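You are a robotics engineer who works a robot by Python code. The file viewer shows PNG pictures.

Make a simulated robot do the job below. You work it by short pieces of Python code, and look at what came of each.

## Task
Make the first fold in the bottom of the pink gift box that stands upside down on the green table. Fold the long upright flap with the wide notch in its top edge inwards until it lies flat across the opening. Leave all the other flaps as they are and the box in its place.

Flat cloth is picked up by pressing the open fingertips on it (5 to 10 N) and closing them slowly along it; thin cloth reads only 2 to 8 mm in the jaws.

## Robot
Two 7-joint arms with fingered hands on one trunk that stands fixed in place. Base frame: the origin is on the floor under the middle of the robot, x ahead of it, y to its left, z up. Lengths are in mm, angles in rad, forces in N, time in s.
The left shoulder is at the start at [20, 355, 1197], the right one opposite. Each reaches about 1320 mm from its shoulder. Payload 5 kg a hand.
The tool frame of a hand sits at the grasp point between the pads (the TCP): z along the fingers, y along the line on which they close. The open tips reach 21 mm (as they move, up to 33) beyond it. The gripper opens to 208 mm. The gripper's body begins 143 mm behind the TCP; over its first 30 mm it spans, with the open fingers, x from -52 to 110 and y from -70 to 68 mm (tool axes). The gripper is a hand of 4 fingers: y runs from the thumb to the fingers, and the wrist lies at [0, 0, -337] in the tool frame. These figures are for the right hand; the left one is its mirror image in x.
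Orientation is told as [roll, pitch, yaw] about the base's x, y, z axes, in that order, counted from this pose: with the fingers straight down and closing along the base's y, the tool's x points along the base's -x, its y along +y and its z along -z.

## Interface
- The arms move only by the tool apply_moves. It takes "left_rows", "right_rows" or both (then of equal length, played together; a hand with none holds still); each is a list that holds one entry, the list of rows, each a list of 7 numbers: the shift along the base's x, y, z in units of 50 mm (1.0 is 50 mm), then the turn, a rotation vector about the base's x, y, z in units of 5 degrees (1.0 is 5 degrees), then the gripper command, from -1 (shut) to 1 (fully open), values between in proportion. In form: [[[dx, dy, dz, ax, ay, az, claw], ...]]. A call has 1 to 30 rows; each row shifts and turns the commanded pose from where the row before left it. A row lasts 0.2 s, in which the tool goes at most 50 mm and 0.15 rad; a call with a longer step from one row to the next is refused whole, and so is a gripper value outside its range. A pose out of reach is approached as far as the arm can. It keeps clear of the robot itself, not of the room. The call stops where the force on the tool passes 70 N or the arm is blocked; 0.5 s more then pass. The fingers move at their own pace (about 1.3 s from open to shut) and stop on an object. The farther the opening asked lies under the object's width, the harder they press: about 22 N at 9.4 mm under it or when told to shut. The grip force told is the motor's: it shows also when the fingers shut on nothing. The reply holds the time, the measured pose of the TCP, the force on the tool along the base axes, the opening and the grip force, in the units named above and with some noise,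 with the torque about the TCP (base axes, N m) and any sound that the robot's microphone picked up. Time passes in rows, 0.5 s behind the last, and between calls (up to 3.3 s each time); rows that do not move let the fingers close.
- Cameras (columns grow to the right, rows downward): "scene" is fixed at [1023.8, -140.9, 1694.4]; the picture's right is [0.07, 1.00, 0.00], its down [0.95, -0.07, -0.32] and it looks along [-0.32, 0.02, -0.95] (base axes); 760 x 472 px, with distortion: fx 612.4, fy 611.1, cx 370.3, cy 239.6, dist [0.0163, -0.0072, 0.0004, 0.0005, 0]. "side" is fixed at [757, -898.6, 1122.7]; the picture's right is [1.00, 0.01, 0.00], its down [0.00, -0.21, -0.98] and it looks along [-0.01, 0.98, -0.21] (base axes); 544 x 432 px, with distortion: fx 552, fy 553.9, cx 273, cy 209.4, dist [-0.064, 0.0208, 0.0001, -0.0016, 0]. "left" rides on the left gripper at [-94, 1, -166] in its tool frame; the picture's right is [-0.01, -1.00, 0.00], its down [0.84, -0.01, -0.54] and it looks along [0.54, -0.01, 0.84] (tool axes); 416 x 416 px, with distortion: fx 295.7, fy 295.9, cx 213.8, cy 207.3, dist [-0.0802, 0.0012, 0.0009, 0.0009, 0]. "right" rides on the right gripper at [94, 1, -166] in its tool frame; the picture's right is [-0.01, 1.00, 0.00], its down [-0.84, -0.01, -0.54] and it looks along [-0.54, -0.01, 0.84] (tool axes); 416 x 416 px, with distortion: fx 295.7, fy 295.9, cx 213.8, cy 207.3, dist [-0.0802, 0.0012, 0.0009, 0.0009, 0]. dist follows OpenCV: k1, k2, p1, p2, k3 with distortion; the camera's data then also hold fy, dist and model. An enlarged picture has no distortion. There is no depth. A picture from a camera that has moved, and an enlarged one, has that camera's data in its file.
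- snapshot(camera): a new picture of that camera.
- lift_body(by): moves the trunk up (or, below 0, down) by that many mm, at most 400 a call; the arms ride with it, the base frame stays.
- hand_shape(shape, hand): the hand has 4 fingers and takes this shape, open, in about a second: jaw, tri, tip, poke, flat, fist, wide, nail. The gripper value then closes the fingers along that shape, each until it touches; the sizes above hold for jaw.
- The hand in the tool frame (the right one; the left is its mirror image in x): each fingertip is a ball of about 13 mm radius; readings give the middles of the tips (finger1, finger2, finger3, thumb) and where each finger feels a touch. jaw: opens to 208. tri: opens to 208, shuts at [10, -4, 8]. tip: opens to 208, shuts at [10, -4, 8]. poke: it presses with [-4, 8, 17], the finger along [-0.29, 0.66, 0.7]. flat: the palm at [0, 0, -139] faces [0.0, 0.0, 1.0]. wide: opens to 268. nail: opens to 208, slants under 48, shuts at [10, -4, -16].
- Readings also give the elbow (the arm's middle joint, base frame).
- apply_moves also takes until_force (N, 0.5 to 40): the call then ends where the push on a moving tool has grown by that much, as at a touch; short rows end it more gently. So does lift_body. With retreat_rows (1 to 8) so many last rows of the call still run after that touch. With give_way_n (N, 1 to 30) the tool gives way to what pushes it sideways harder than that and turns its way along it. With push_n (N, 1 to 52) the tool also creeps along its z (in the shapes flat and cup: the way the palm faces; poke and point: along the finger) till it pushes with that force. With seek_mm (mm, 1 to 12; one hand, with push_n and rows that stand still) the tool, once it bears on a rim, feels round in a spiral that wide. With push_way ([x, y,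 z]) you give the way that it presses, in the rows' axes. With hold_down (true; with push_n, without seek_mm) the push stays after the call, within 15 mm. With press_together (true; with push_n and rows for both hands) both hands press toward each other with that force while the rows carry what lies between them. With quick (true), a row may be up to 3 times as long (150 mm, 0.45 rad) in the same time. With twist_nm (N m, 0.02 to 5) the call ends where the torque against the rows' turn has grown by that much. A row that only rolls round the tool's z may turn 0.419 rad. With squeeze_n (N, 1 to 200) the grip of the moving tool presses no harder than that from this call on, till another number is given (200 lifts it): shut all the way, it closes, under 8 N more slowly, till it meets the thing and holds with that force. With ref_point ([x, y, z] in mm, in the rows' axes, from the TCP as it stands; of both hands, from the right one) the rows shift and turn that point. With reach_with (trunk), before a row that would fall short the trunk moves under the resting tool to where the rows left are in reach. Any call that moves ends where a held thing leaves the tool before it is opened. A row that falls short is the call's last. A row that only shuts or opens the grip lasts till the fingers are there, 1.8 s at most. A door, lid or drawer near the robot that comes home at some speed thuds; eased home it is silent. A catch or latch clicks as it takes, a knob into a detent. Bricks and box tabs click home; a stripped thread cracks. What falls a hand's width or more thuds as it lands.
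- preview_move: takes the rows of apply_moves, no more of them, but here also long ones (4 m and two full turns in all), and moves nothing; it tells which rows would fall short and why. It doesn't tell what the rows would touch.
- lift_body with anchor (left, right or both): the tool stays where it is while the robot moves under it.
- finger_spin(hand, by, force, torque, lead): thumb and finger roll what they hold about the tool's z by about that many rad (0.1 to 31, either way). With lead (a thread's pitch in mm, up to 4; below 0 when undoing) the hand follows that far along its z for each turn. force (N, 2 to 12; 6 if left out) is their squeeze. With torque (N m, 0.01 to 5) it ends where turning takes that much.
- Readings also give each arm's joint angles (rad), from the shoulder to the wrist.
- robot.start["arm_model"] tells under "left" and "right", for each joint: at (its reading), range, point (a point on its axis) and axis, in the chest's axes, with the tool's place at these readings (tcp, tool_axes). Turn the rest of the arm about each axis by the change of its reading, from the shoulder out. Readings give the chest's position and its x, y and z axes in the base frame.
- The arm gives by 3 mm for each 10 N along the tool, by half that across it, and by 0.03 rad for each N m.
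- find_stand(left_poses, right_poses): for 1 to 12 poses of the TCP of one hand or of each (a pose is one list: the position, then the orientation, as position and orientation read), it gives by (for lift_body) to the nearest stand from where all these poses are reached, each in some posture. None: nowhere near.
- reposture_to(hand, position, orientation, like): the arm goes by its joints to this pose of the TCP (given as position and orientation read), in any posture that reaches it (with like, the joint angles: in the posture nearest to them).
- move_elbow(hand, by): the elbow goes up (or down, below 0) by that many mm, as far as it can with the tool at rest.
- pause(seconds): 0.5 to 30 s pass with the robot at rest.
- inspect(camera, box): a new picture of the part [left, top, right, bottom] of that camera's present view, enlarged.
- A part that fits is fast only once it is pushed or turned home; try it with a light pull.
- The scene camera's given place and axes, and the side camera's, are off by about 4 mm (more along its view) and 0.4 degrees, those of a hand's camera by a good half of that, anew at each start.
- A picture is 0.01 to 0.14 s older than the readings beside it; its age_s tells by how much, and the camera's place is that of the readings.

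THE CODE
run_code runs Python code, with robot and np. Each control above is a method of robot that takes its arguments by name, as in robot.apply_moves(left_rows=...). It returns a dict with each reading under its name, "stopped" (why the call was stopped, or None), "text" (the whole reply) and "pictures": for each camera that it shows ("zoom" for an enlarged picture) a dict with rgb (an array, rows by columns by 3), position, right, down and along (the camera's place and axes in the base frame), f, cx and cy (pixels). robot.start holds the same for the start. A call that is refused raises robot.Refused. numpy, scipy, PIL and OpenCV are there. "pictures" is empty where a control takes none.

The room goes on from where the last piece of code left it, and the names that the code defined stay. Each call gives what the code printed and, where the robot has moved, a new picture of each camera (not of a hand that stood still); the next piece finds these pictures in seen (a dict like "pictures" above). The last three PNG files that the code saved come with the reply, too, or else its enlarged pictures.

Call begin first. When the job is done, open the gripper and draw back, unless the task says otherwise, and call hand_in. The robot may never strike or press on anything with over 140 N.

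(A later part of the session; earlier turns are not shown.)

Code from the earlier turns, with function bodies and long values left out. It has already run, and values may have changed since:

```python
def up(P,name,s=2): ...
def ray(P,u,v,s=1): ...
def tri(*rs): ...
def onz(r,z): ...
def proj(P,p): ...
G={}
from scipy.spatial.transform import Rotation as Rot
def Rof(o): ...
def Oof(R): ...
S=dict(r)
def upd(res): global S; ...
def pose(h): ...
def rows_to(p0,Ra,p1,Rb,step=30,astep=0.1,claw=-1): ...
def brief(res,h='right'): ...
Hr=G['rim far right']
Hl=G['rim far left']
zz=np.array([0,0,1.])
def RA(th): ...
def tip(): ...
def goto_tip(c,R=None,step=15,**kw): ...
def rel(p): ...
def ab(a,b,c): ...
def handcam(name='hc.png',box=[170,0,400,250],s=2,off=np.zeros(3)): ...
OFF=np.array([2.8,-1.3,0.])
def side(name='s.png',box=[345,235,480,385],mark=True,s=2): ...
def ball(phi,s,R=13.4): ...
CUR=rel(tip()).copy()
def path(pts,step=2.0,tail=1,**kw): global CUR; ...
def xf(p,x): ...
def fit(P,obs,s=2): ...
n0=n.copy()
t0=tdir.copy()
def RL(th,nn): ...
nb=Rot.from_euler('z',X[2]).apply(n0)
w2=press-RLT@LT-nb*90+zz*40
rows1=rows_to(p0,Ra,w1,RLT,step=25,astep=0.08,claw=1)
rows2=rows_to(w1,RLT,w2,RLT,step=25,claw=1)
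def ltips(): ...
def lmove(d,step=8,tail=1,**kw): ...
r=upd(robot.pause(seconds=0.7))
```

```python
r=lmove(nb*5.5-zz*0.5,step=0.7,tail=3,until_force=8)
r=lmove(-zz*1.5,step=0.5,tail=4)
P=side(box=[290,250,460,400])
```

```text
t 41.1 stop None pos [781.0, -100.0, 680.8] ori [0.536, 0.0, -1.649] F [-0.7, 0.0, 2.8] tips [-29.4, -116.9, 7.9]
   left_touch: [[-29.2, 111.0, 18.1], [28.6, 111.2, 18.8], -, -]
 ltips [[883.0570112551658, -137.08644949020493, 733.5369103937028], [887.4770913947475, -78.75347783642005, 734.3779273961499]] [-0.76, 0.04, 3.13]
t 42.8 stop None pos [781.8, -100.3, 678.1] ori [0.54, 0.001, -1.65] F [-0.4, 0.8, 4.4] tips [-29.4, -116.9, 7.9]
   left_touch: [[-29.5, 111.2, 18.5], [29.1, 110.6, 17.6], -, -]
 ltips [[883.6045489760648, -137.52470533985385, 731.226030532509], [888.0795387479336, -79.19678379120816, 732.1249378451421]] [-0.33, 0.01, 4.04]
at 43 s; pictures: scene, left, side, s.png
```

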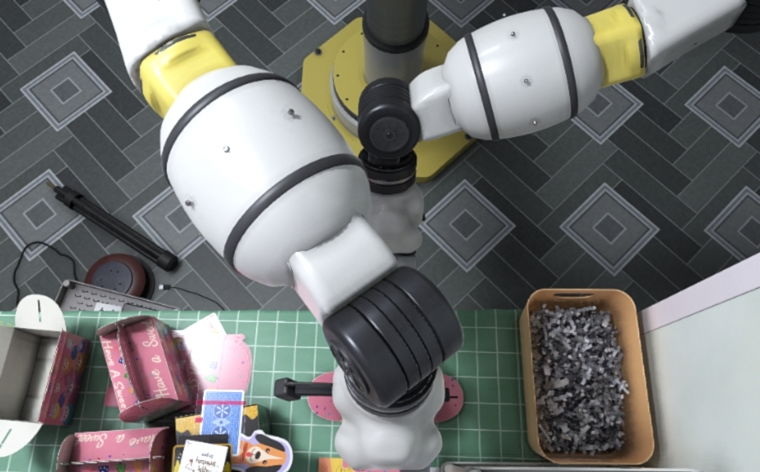

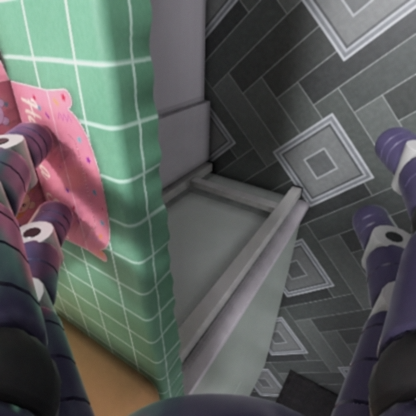

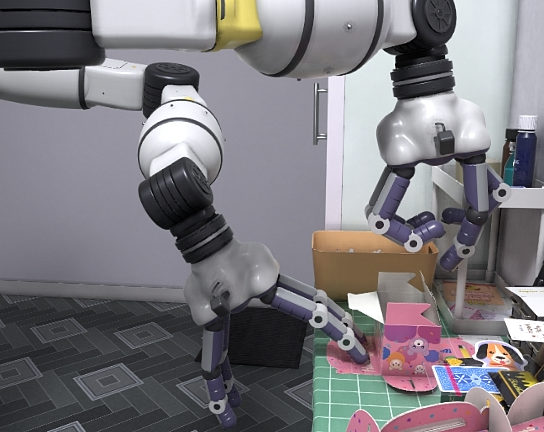

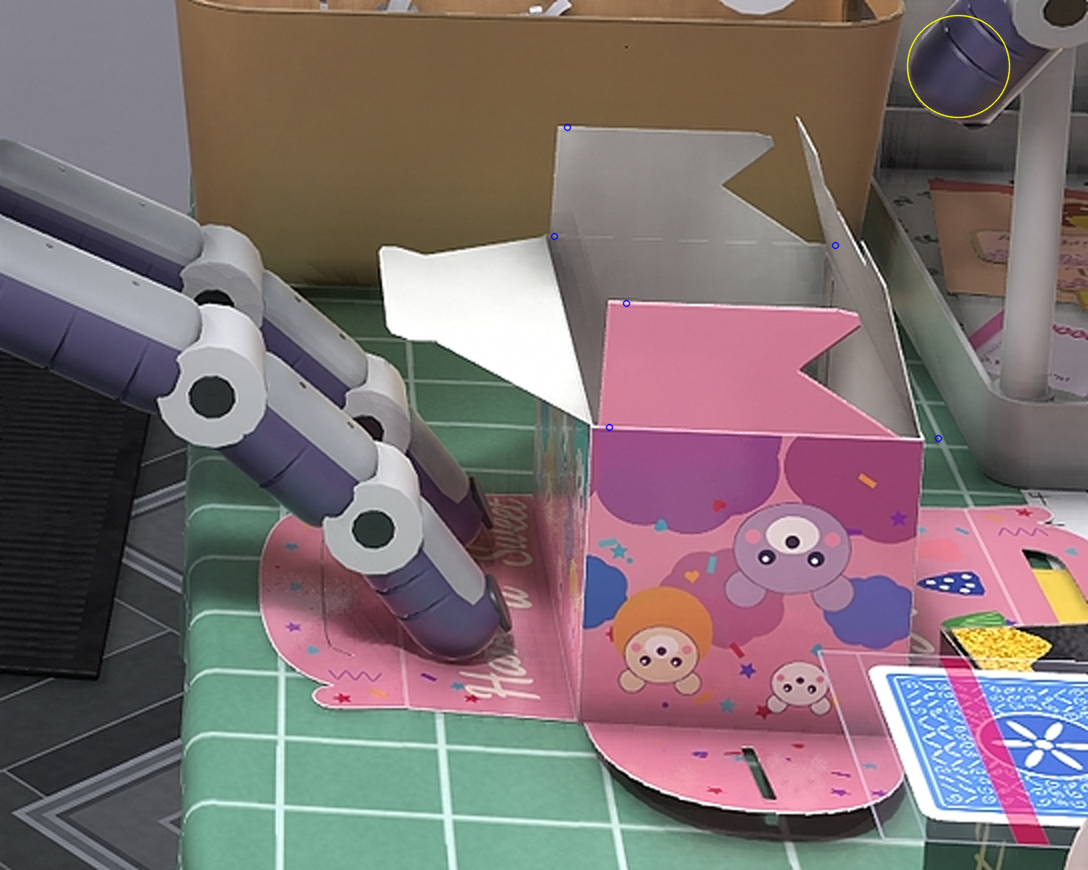

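```python
r=lmove(nb*3.2,step=0.6,tail=3,until_force=8)
r=path([(14,45),(10,40)],step=3,until_force=6)
print(S['left_contact_force'],S.get('left_touch'))
P=side(box=[320,240,480,390])
```

```text
t 45.1 stop None pos [784.6, -98.8, 678.1] ori [0.541, -0.002, -1.653] F [-1.5, 0.5, 2.7] tips [-29.4, -116.9, 7.9]
   left_touch: [[-28.5, 110.7, 17.9], [28.7, 111.6, 17.9], -, -]
 ltips [[886.2525038902987, -136.16640404677085, 731.4173545991009], [890.9018193237009, -77.8496759754458, 732.1406063228146]] [-1.48, -0.36, 4.83]
t 48.2 stop None pos [1005.7, -121.3, 846.8] ori [-0.197, -0.002, 1.494] F [-1.3, 0.4, -0.1] tips [0.2, -0.3, 8.1]
   left_touch: [[-28.6, 111.4, 18.3], [28.9, 111.3, 18.1], -, -]
 rows 14 aim [10.  -4.7 40. ] rel [ 9.6 -4.4 39.6]
[-0.6, -0.1, 4.4] [[-28.6, 111.4, 18.3], [28.9, 111.3, 18.1], None, None]
at 48 s; pictures: scene, right, side, s.png
```

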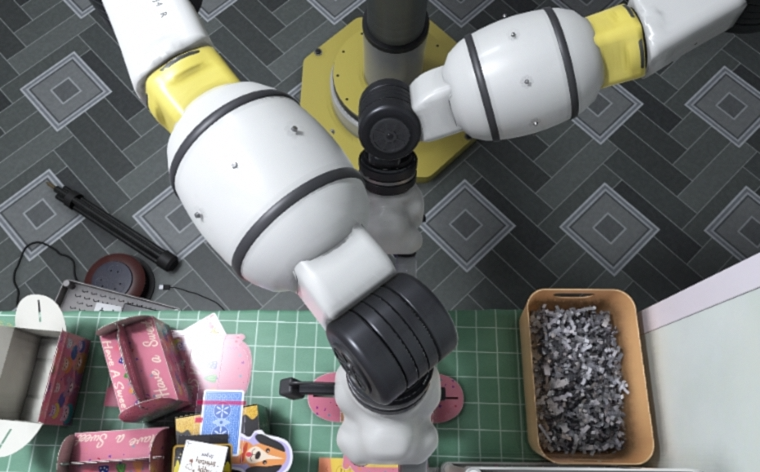

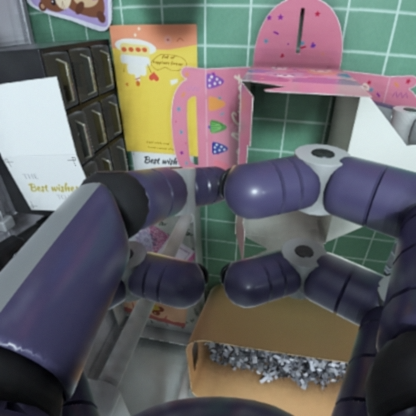

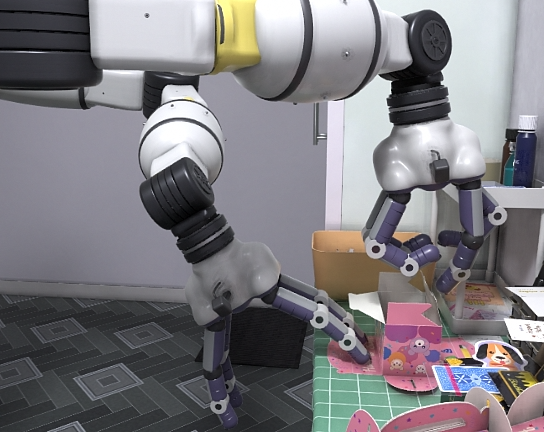

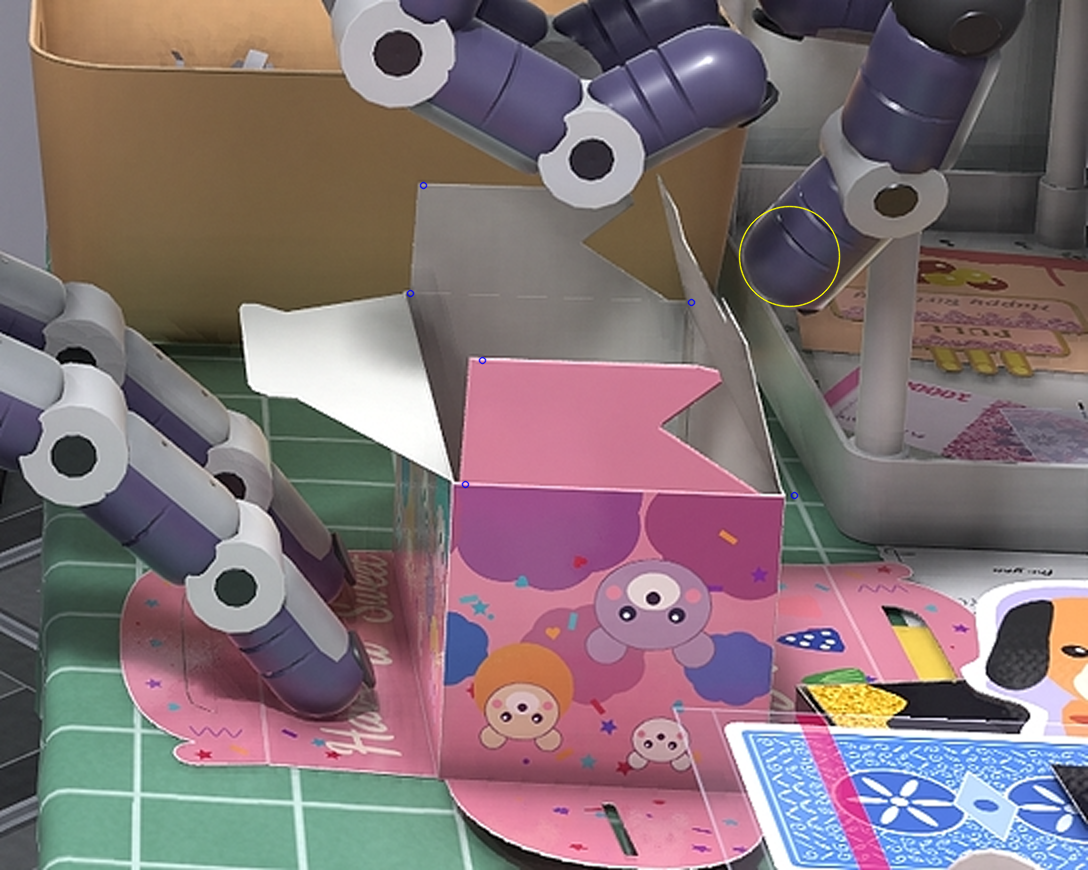

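```python
X=fit(P,{'rim near right(-y)':(454,483),'rim far right':(783,495),'rim near left(+y)':(407,293),'side R top near':(469,359),'side L top near':(418,184)})
old=ab(*CUR)
Hm=xf((Hr+Hl)/2,X)+OFF;n=Rot.from_euler('z',X[2]).apply(n0);tdir=Rot.from_euler('z',X[2]).apply(t0)
CUR=rel(old);print(Hm,CUR)
pts=[ball(12,37),ball(20,35.5),ball(30,33.5),ball(40,31),ball(50,29)]
r=path(pts,step=1.8,until_force=6)
P=side(box=[320,240,480,390])
```

```text
shift [-1.9  0.1] yaw deg -0.7457727704372203 res [-0.4 -0.7 -0.6  1.  -1.4 -0.7  1.2  0.3  1.2  0. ]
[ 996.3 -116.9  799.3] [12.  -4.1 40. ]
t 52.4 stop None pos [979.6, -118.2, 837.2] ori [-0.197, -0.002, 1.494] F [1.2, 0.1, 0.1] tips [0.2, -0.3, 8.1]
   left_touch: [[-29.1, 111.9, 18.0], [29.4, 110.5, 17.5], -, -]
 rows 20 aim [-13.6  -4.1  28.9] rel [-14.6  -2.8  30. ]
at 52 s; pictures: scene, right, side, s.png
```

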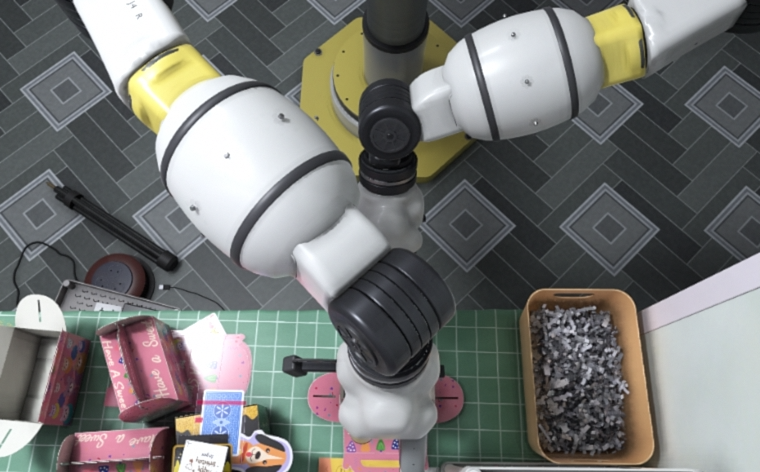

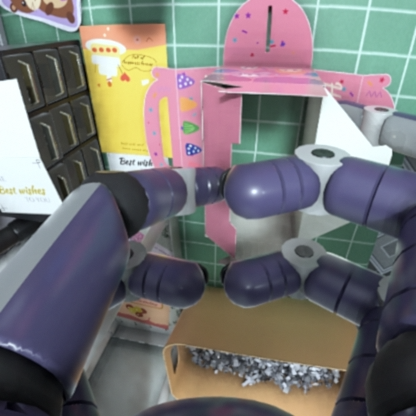

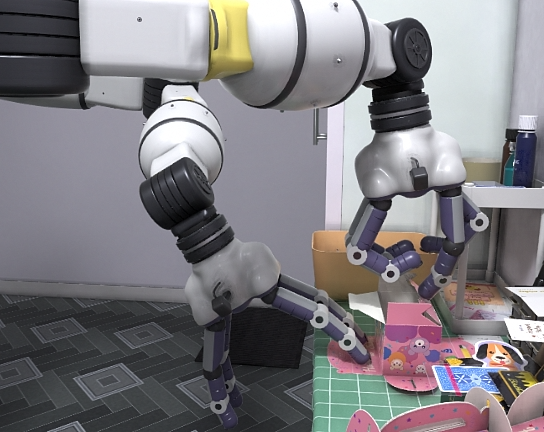

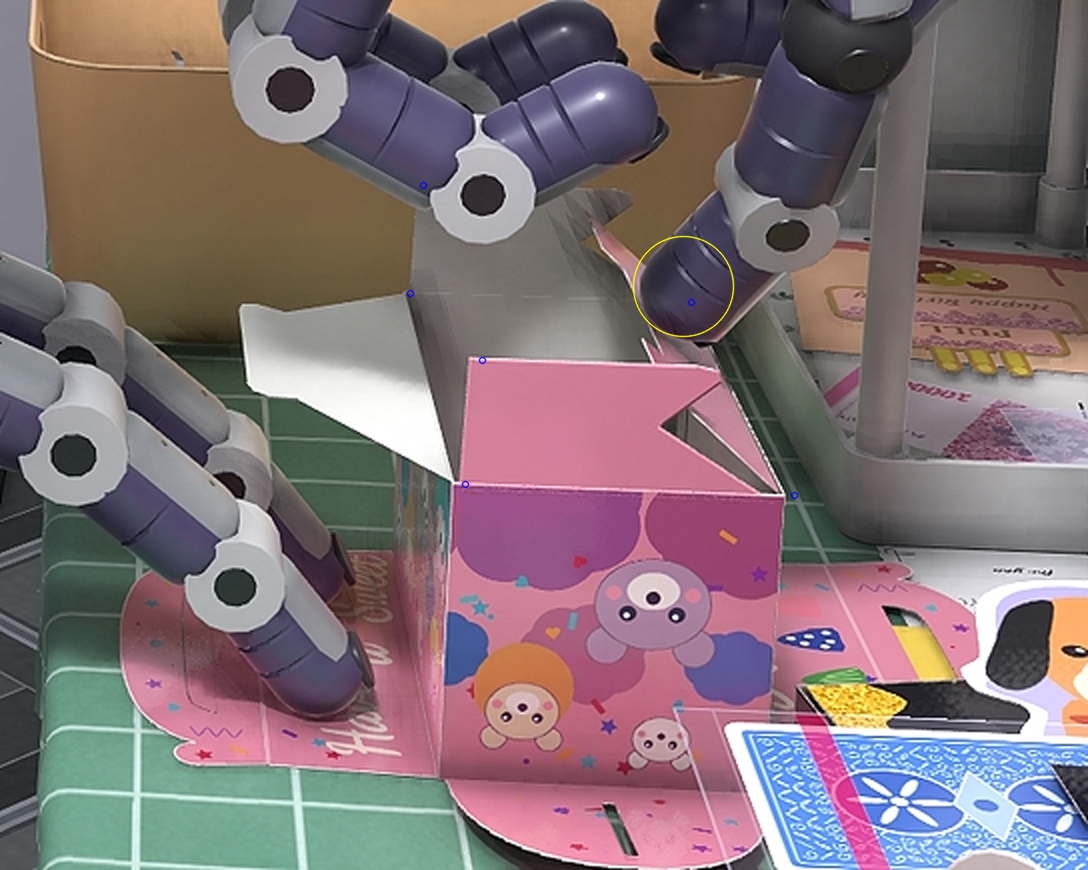

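```python
def flap_pt(phi,s,b):
    ph=np.radians(phi);return Hm-OFF+b*tdir+s*(-n*np.sin(ph)+zz*np.cos(ph))
def angle(P,uv,b=62.6,s=40,sc=2):
    ph=np.arange(0,130,0.2);e=[np.linalg.norm((proj(P,flap_pt(p,s,b))+.5)*sc-.5-np.array(uv)) for p in ph]
    i=int(np.argmin(e));return round(ph[i],1),round(e[i],1)
print('angle now',angle(P,(592,220)))
pts=[ball(60,27.5),ball(70,26),ball(82,25)]
r=path(pts,step=1.5,until_force=6)
P=side(box=[350,260,460,350])
for p in [70,80,90,100]: print(p,(proj(P,flap_pt(p,40,62.6))+.5)*2-.5)
```

```text
angle now (np.float64(48.4), np.float64(8.8))
t 55.5 stop None pos [970.4, -117.7, 823.9] ori [-0.195, -0.002, 1.494] F [0.1, 0.7, -0.3] tips [0.2, -0.3, 8.1]
   left_touch: [[-28.6, 110.4, 17.9], [28.5, 110.4, 18.7], -, -]
 rows 13 aim [-22.9  -4.1  16.7] rel [-23.8  -3.1  16.7]
70 [520.2 236.4]
80 [507.4 273.6]
90 [501.7 312.1]
100 [503.3 350.6]
at 56 s; pictures: scene, right, side, s.png
```

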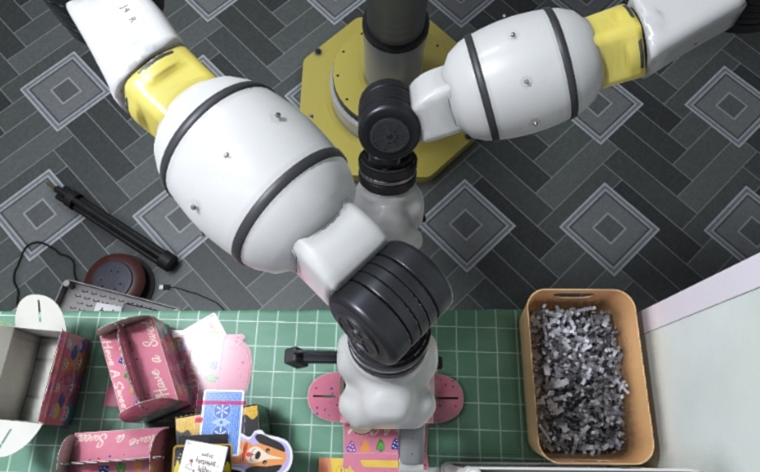

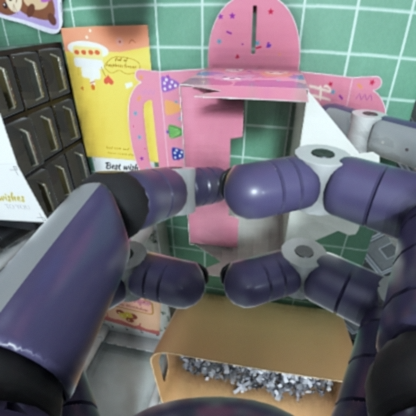

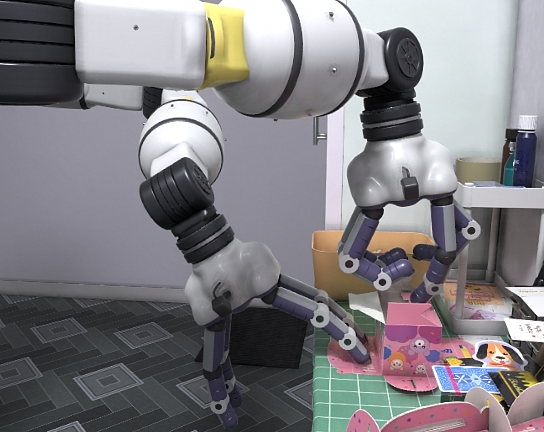

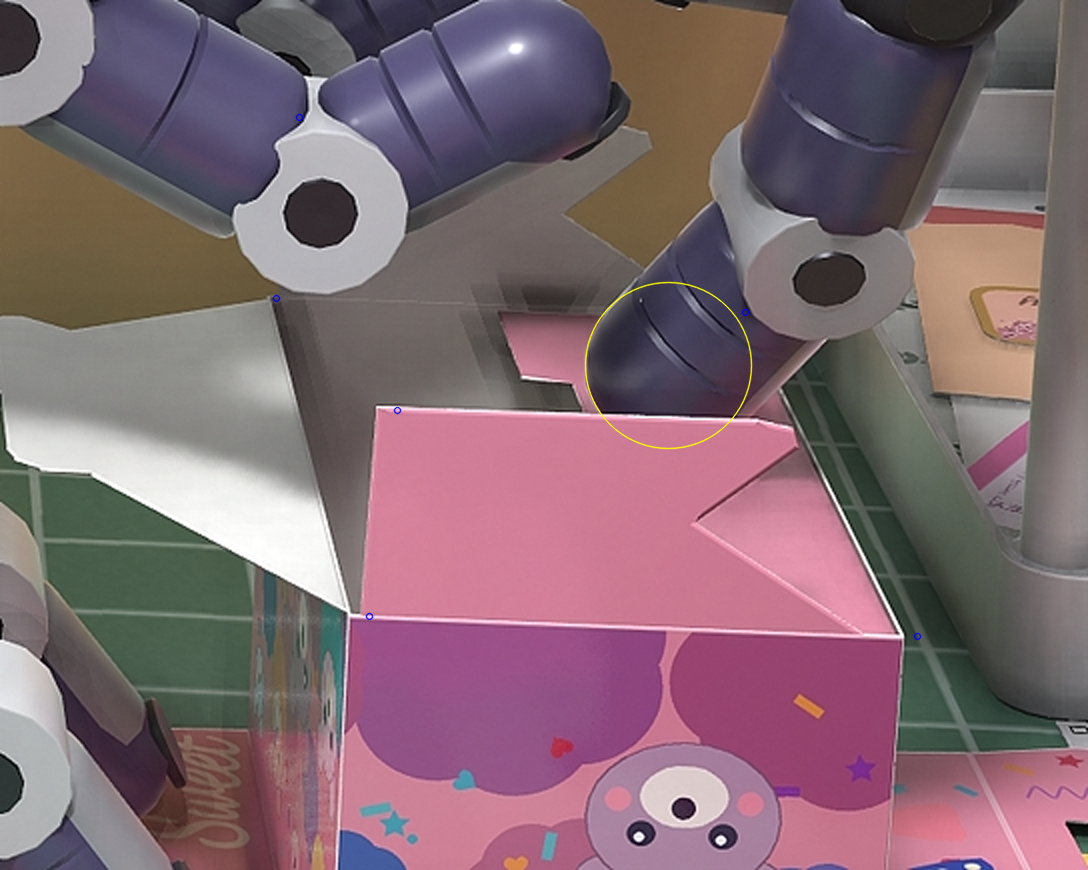

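```python
print('angle pressed',angle(P,(500,312)))
LOW=CUR.copy()
r=path([(CUR[0],CUR[2]+6),(CUR[0],CUR[2]+35)],step=2.0,tail=3)
r=upd(robot.pause(seconds=3))
P=side(box=[350,260,460,350])
```

```text
angle pressed (np.float64(90.0), np.float64(1.7))
t 59.9 stop None pos [971.3, -117.2, 857.7] ori [-0.195, -0.002, 1.494] F [1.2, -1.3, 0.3] tips [0.2, -0.3, 8.1]
   left_touch: [[-28.5, 110.8, 18.6], [28.9, 111.2, 18.6], -, -]
 rows 21 aim [-22.9  -4.1  51.7] rel [-23.   -2.5  50.5]
at 63 s; pictures: scene, right, side, s.png
```

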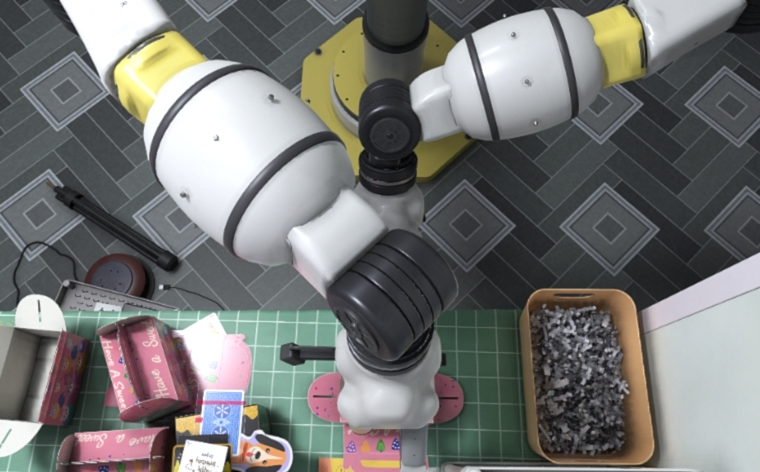

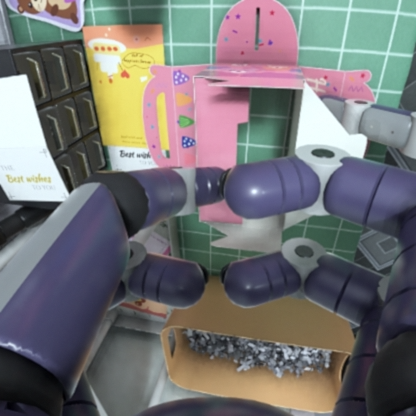

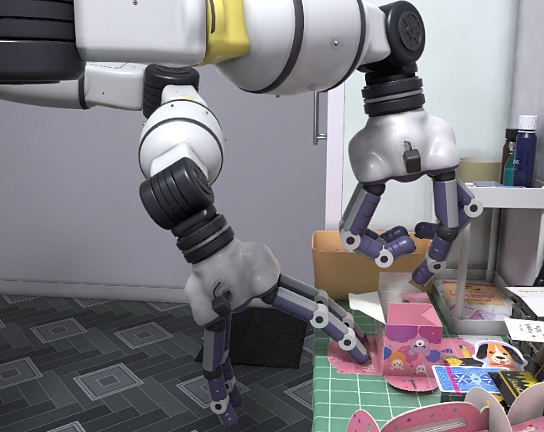

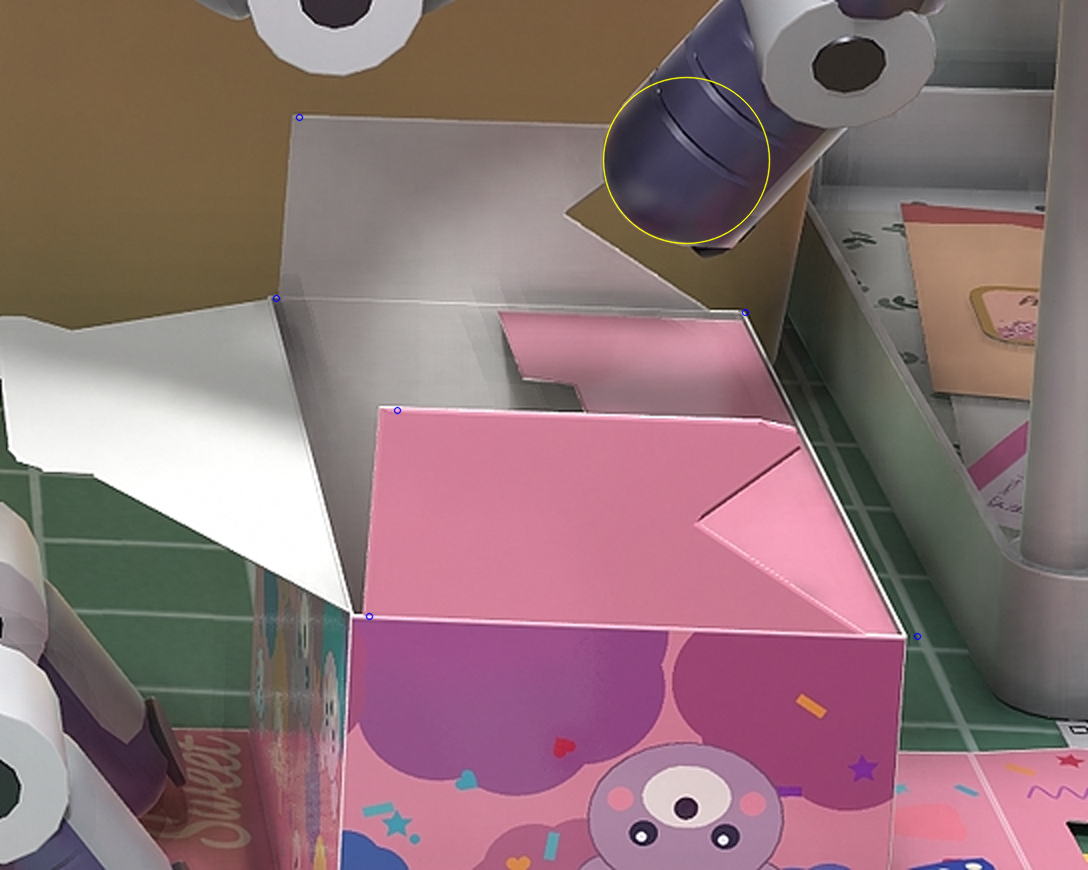

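```python
r=path([(CUR[0]-10,CUR[2]+30),(CUR[0]-40,CUR[2]+90)],step=8,tail=0)
r=lmove(zz*6-nb*1.5,step=1.0,tail=1)
r=lmove(zz*8-nb*3,step=3,tail=0)
r=lmove(-nb*130+zz*15,step=12,tail=0)
r=lmove([-40,230,60],step=25,tail=0)
p0,Ra=pose('right')
rows=rows_to(p0,Ra,[700,-330,1000],Ra,step=25,claw=1)
r=upd(robot.apply_moves(right_rows=[rows]));brief(r)
r=upd(robot.pause(seconds=8))
PS=side(box=[350,260,460,350],mark=False)
PT=robot.inspect(camera="scene",box=[295,305,475,472])['pictures']['zoom'];up(PT,'t.png')
```

```text
t 65.9 stop None pos [931.2, -115.2, 947.7] ori [-0.199, -0.003, 1.496] F [0.3, -0.2, -0.1] tips [0.2, -0.3, 8.1]
   left_touch: [[-28.5, 110.9, 18.6], [28.4, 111.2, 17.7], -, -]
 rows 13 aim [-62.9  -4.1 141.7] rel [-63.1  -3.8 140.5]
t 68.0 stop None pos [783.6, -99.2, 682.4] ori [0.525, 0.001, -1.653] F [0.2, -1.0, 0.4] tips [-29.4, -116.9, 7.9]
 ltips [[886.0425966611112, -137.19153522605748, 733.9532505327851], [889.7585541148482, -79.50046555640428, 732.6033836603714]] None
t 68.9 stop None pos [780.0, -98.4, 691.0] ori [0.527, 0.001, -1.653] F [-0.6, 0.2, 0.1] tips [-29.4, -116.9, 7.9]
 ltips [[882.3395527557369, -136.38325654867785, 742.7635795102412], [886.0583182657341, -78.69241616140258, 741.4116481171656]] None
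t 71.6 stop None pos [650.5, -88.9, 707.3] ori [0.527, 0.0, -1.652] F [-0.2, 0.7, -0.6] tips [-29.4, -116.9, 7.9]
 ltips [[752.8816848047286, -126.72929034478437, 759.0930054018418], [756.5426456191417, -69.0361363197657, 757.6832733135334]] None
t 74.0 stop None pos [609.6, 141.1, 765.7] ori [0.528, -0.006, -1.654] F [0.2, 0.2, 0.3] tips [-29.4, -116.9, 7.9]
 ltips [[711.880077927387, 103.38116767864128, 817.7735570849628], [715.6570330875862, 161.05729516032133, 816.0160223243298]] None
t 77.1 stop None pos [701.2, -331.0, 1001.3] ori [-0.206, -0.007, 1.498] F [1.4, -0.5, 0.1] tips [0.2, -0.3, 8.1]
at 85 s; pictures: scene, right, left, side, s.png, t.png
```

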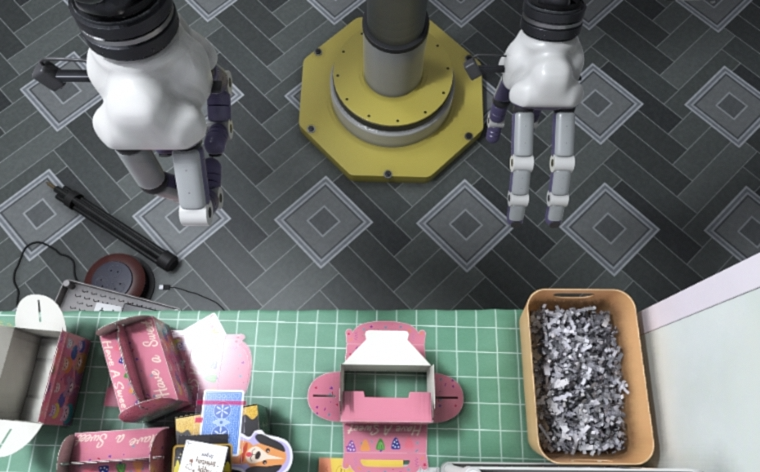

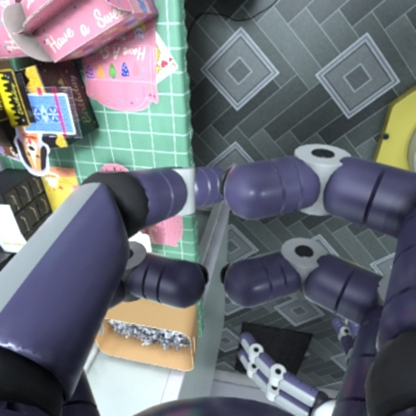

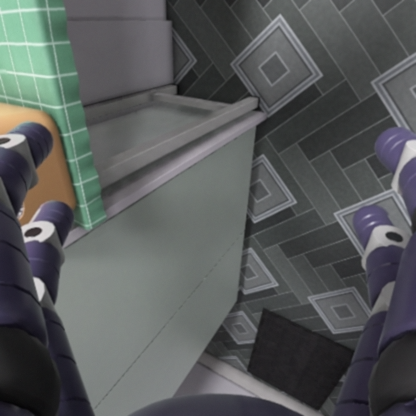

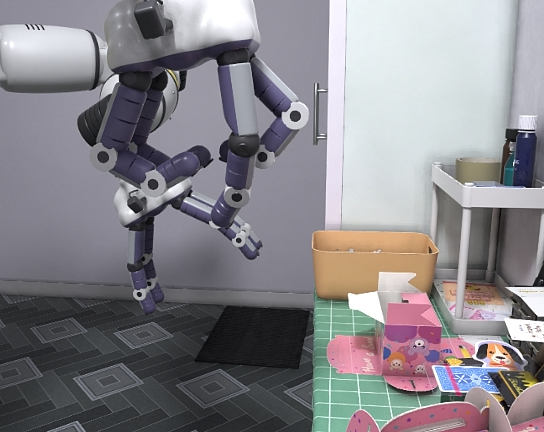

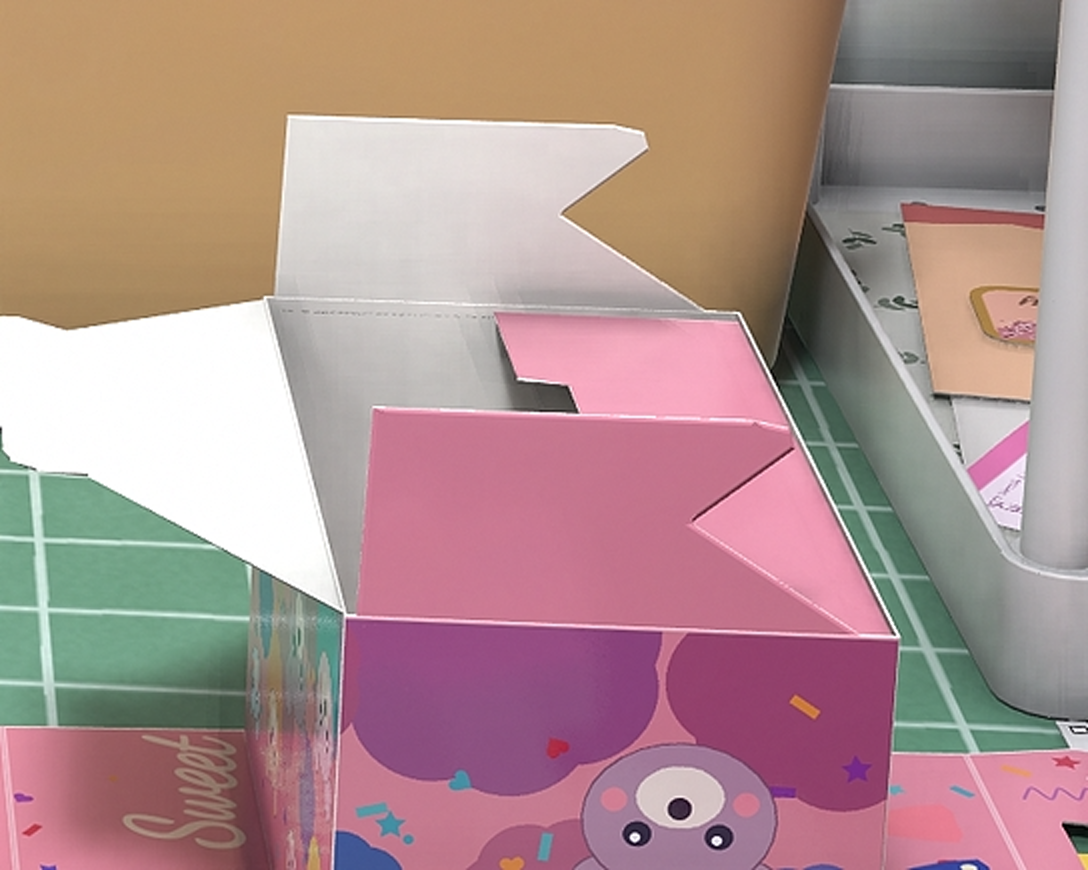

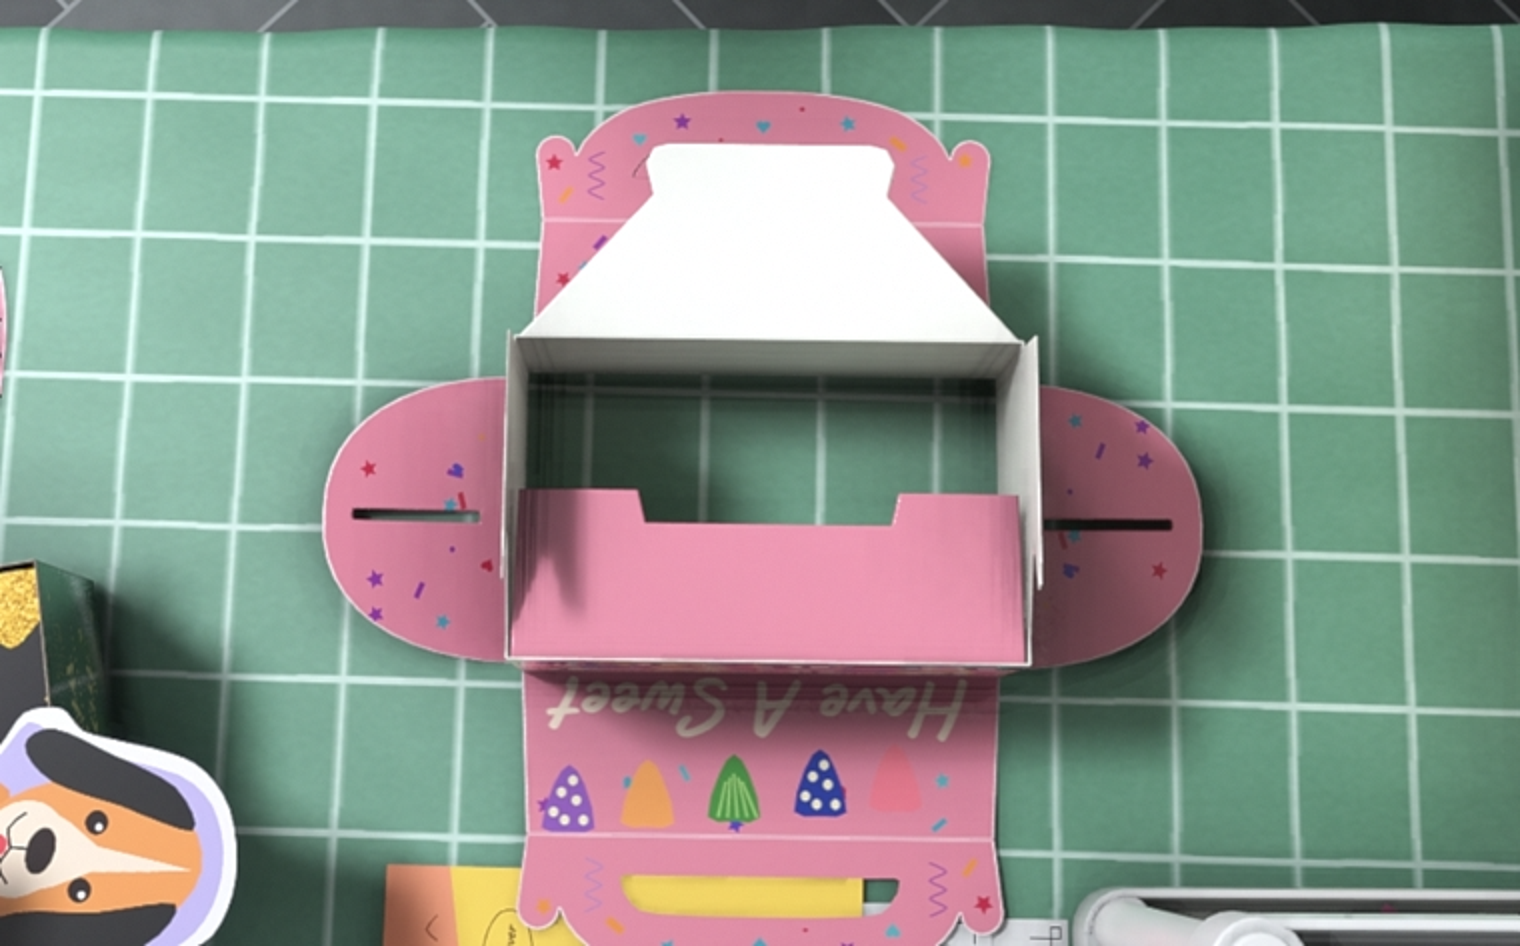

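```python
r=upd(robot.hand_shape(shape='jaw',hand='right'));r=upd(robot.pause(seconds=2));print(r['right_finger_gap'],r['left_finger_gap'])
m={'flap corner L':((1018,496),(495,312)),'notch top L':((900,494),(517,378)),'notch bot L':((894,525),(568,384)),
'rim far left':((1031,666),(738,312)),'rim far right':((506,659),(898,637)),'rim near right(-y)':((516,337),(344,614)),'rim near left(+y)':((1024,342),(267,297)),
'side R top near':((510,331),(374,407)),'side L top near':((1036,336),(288,115))}
for k,(p,q) in m.items():
    x,e=tri(ray(PT,*p,2),ray(PS,*q,2));print(k,x,e,(x-G[k]) if k in G else '')
PS2=side(box=[350,260,460,350],mark=False)
```

```text
206.4 206.9
flap corner L [958.  -50.3 799.4] [0.4, 0.4] 
notch top L [955.3 -79.7 799.1] [0.5, 0.5] 
notch bot L [962.9 -82.  799. ] [0.3, 0.3] 
rim far left [998.9 -51.3 799.9] [0.4, 0.4] [-1.  -0.6  0.2]
rim far right [ 988.1 -180.7  799.1] [0.2, 0.2] [-2.9 -1.   0.2]
rim near right(-y) [ 909.2 -173.7  799.1] [0.7, 0.7] [-2.8  0.6 -0.1]
rim near left(+y) [920.1 -44.9 799.9] [0.4, 0.4] [-1.1  0.2 -0. ]
side R top near [ 912.  -173.9  831.7] [0.6, 0.6] [-2.6  0.7  0.1]
side L top near [922.5 -45.3 832.7] [0.6, 0.6] [-1.2  0.   0.2]
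at 88 s; pictures: scene, right, side, s.png
```

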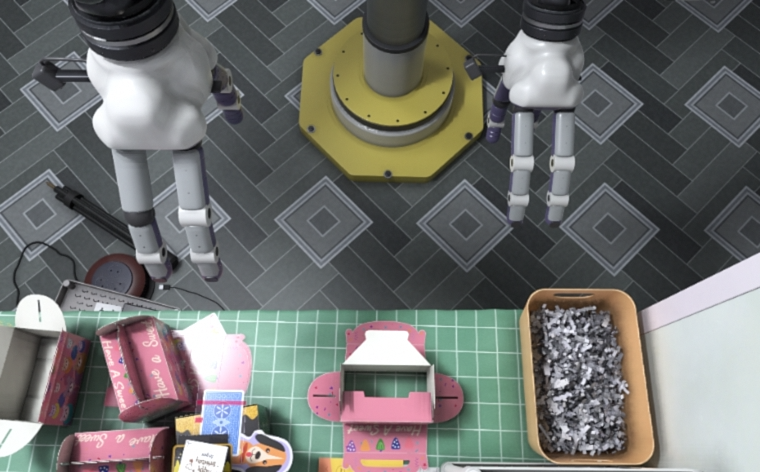

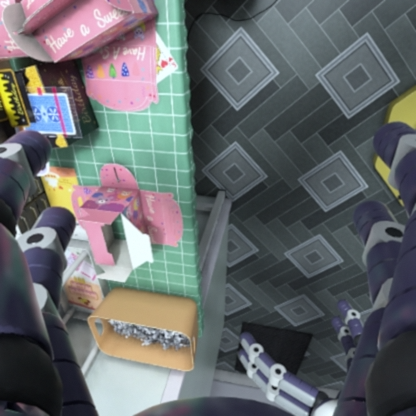

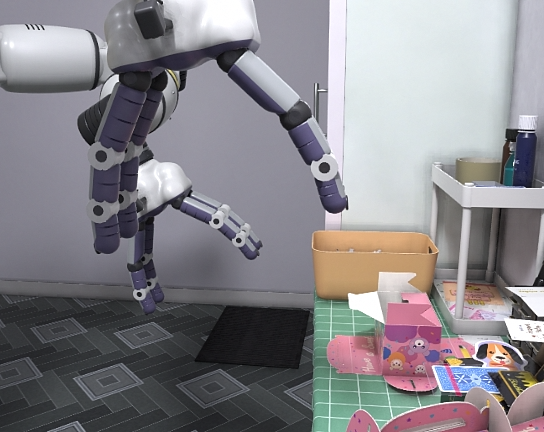

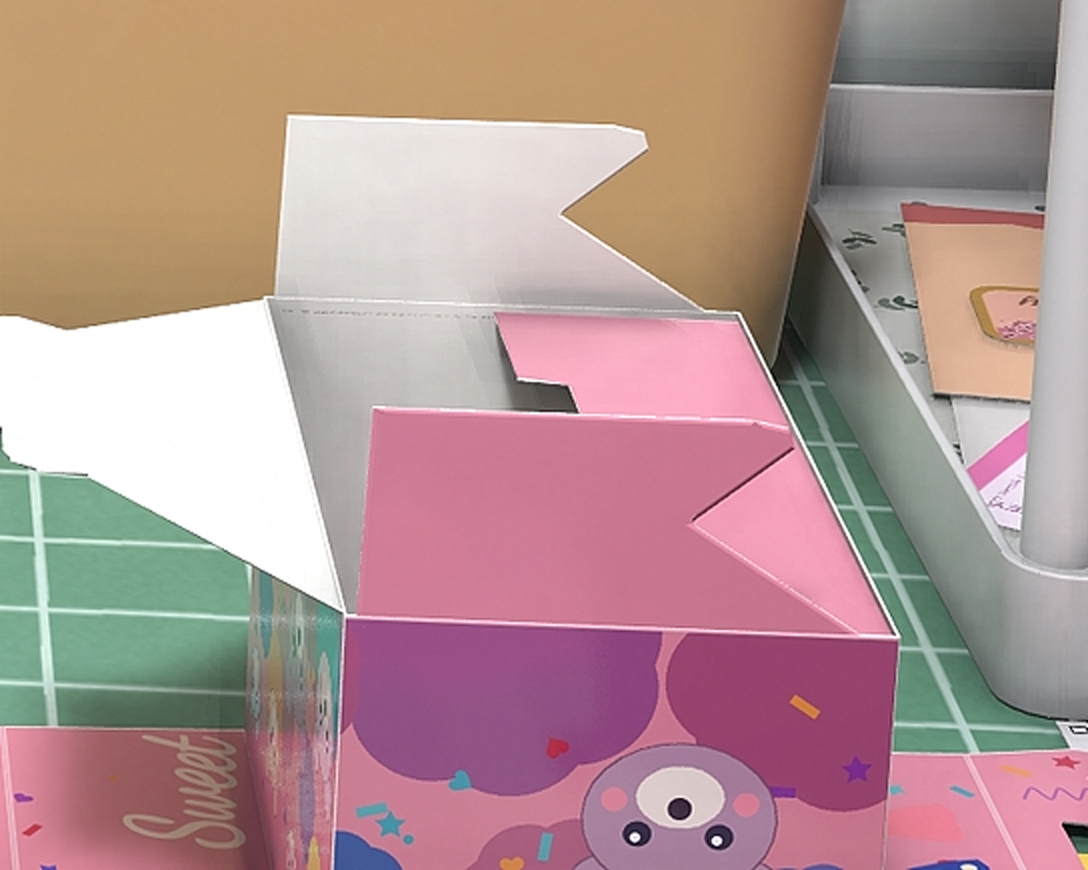

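Request:
hand_in()

```text
Handed in.
```

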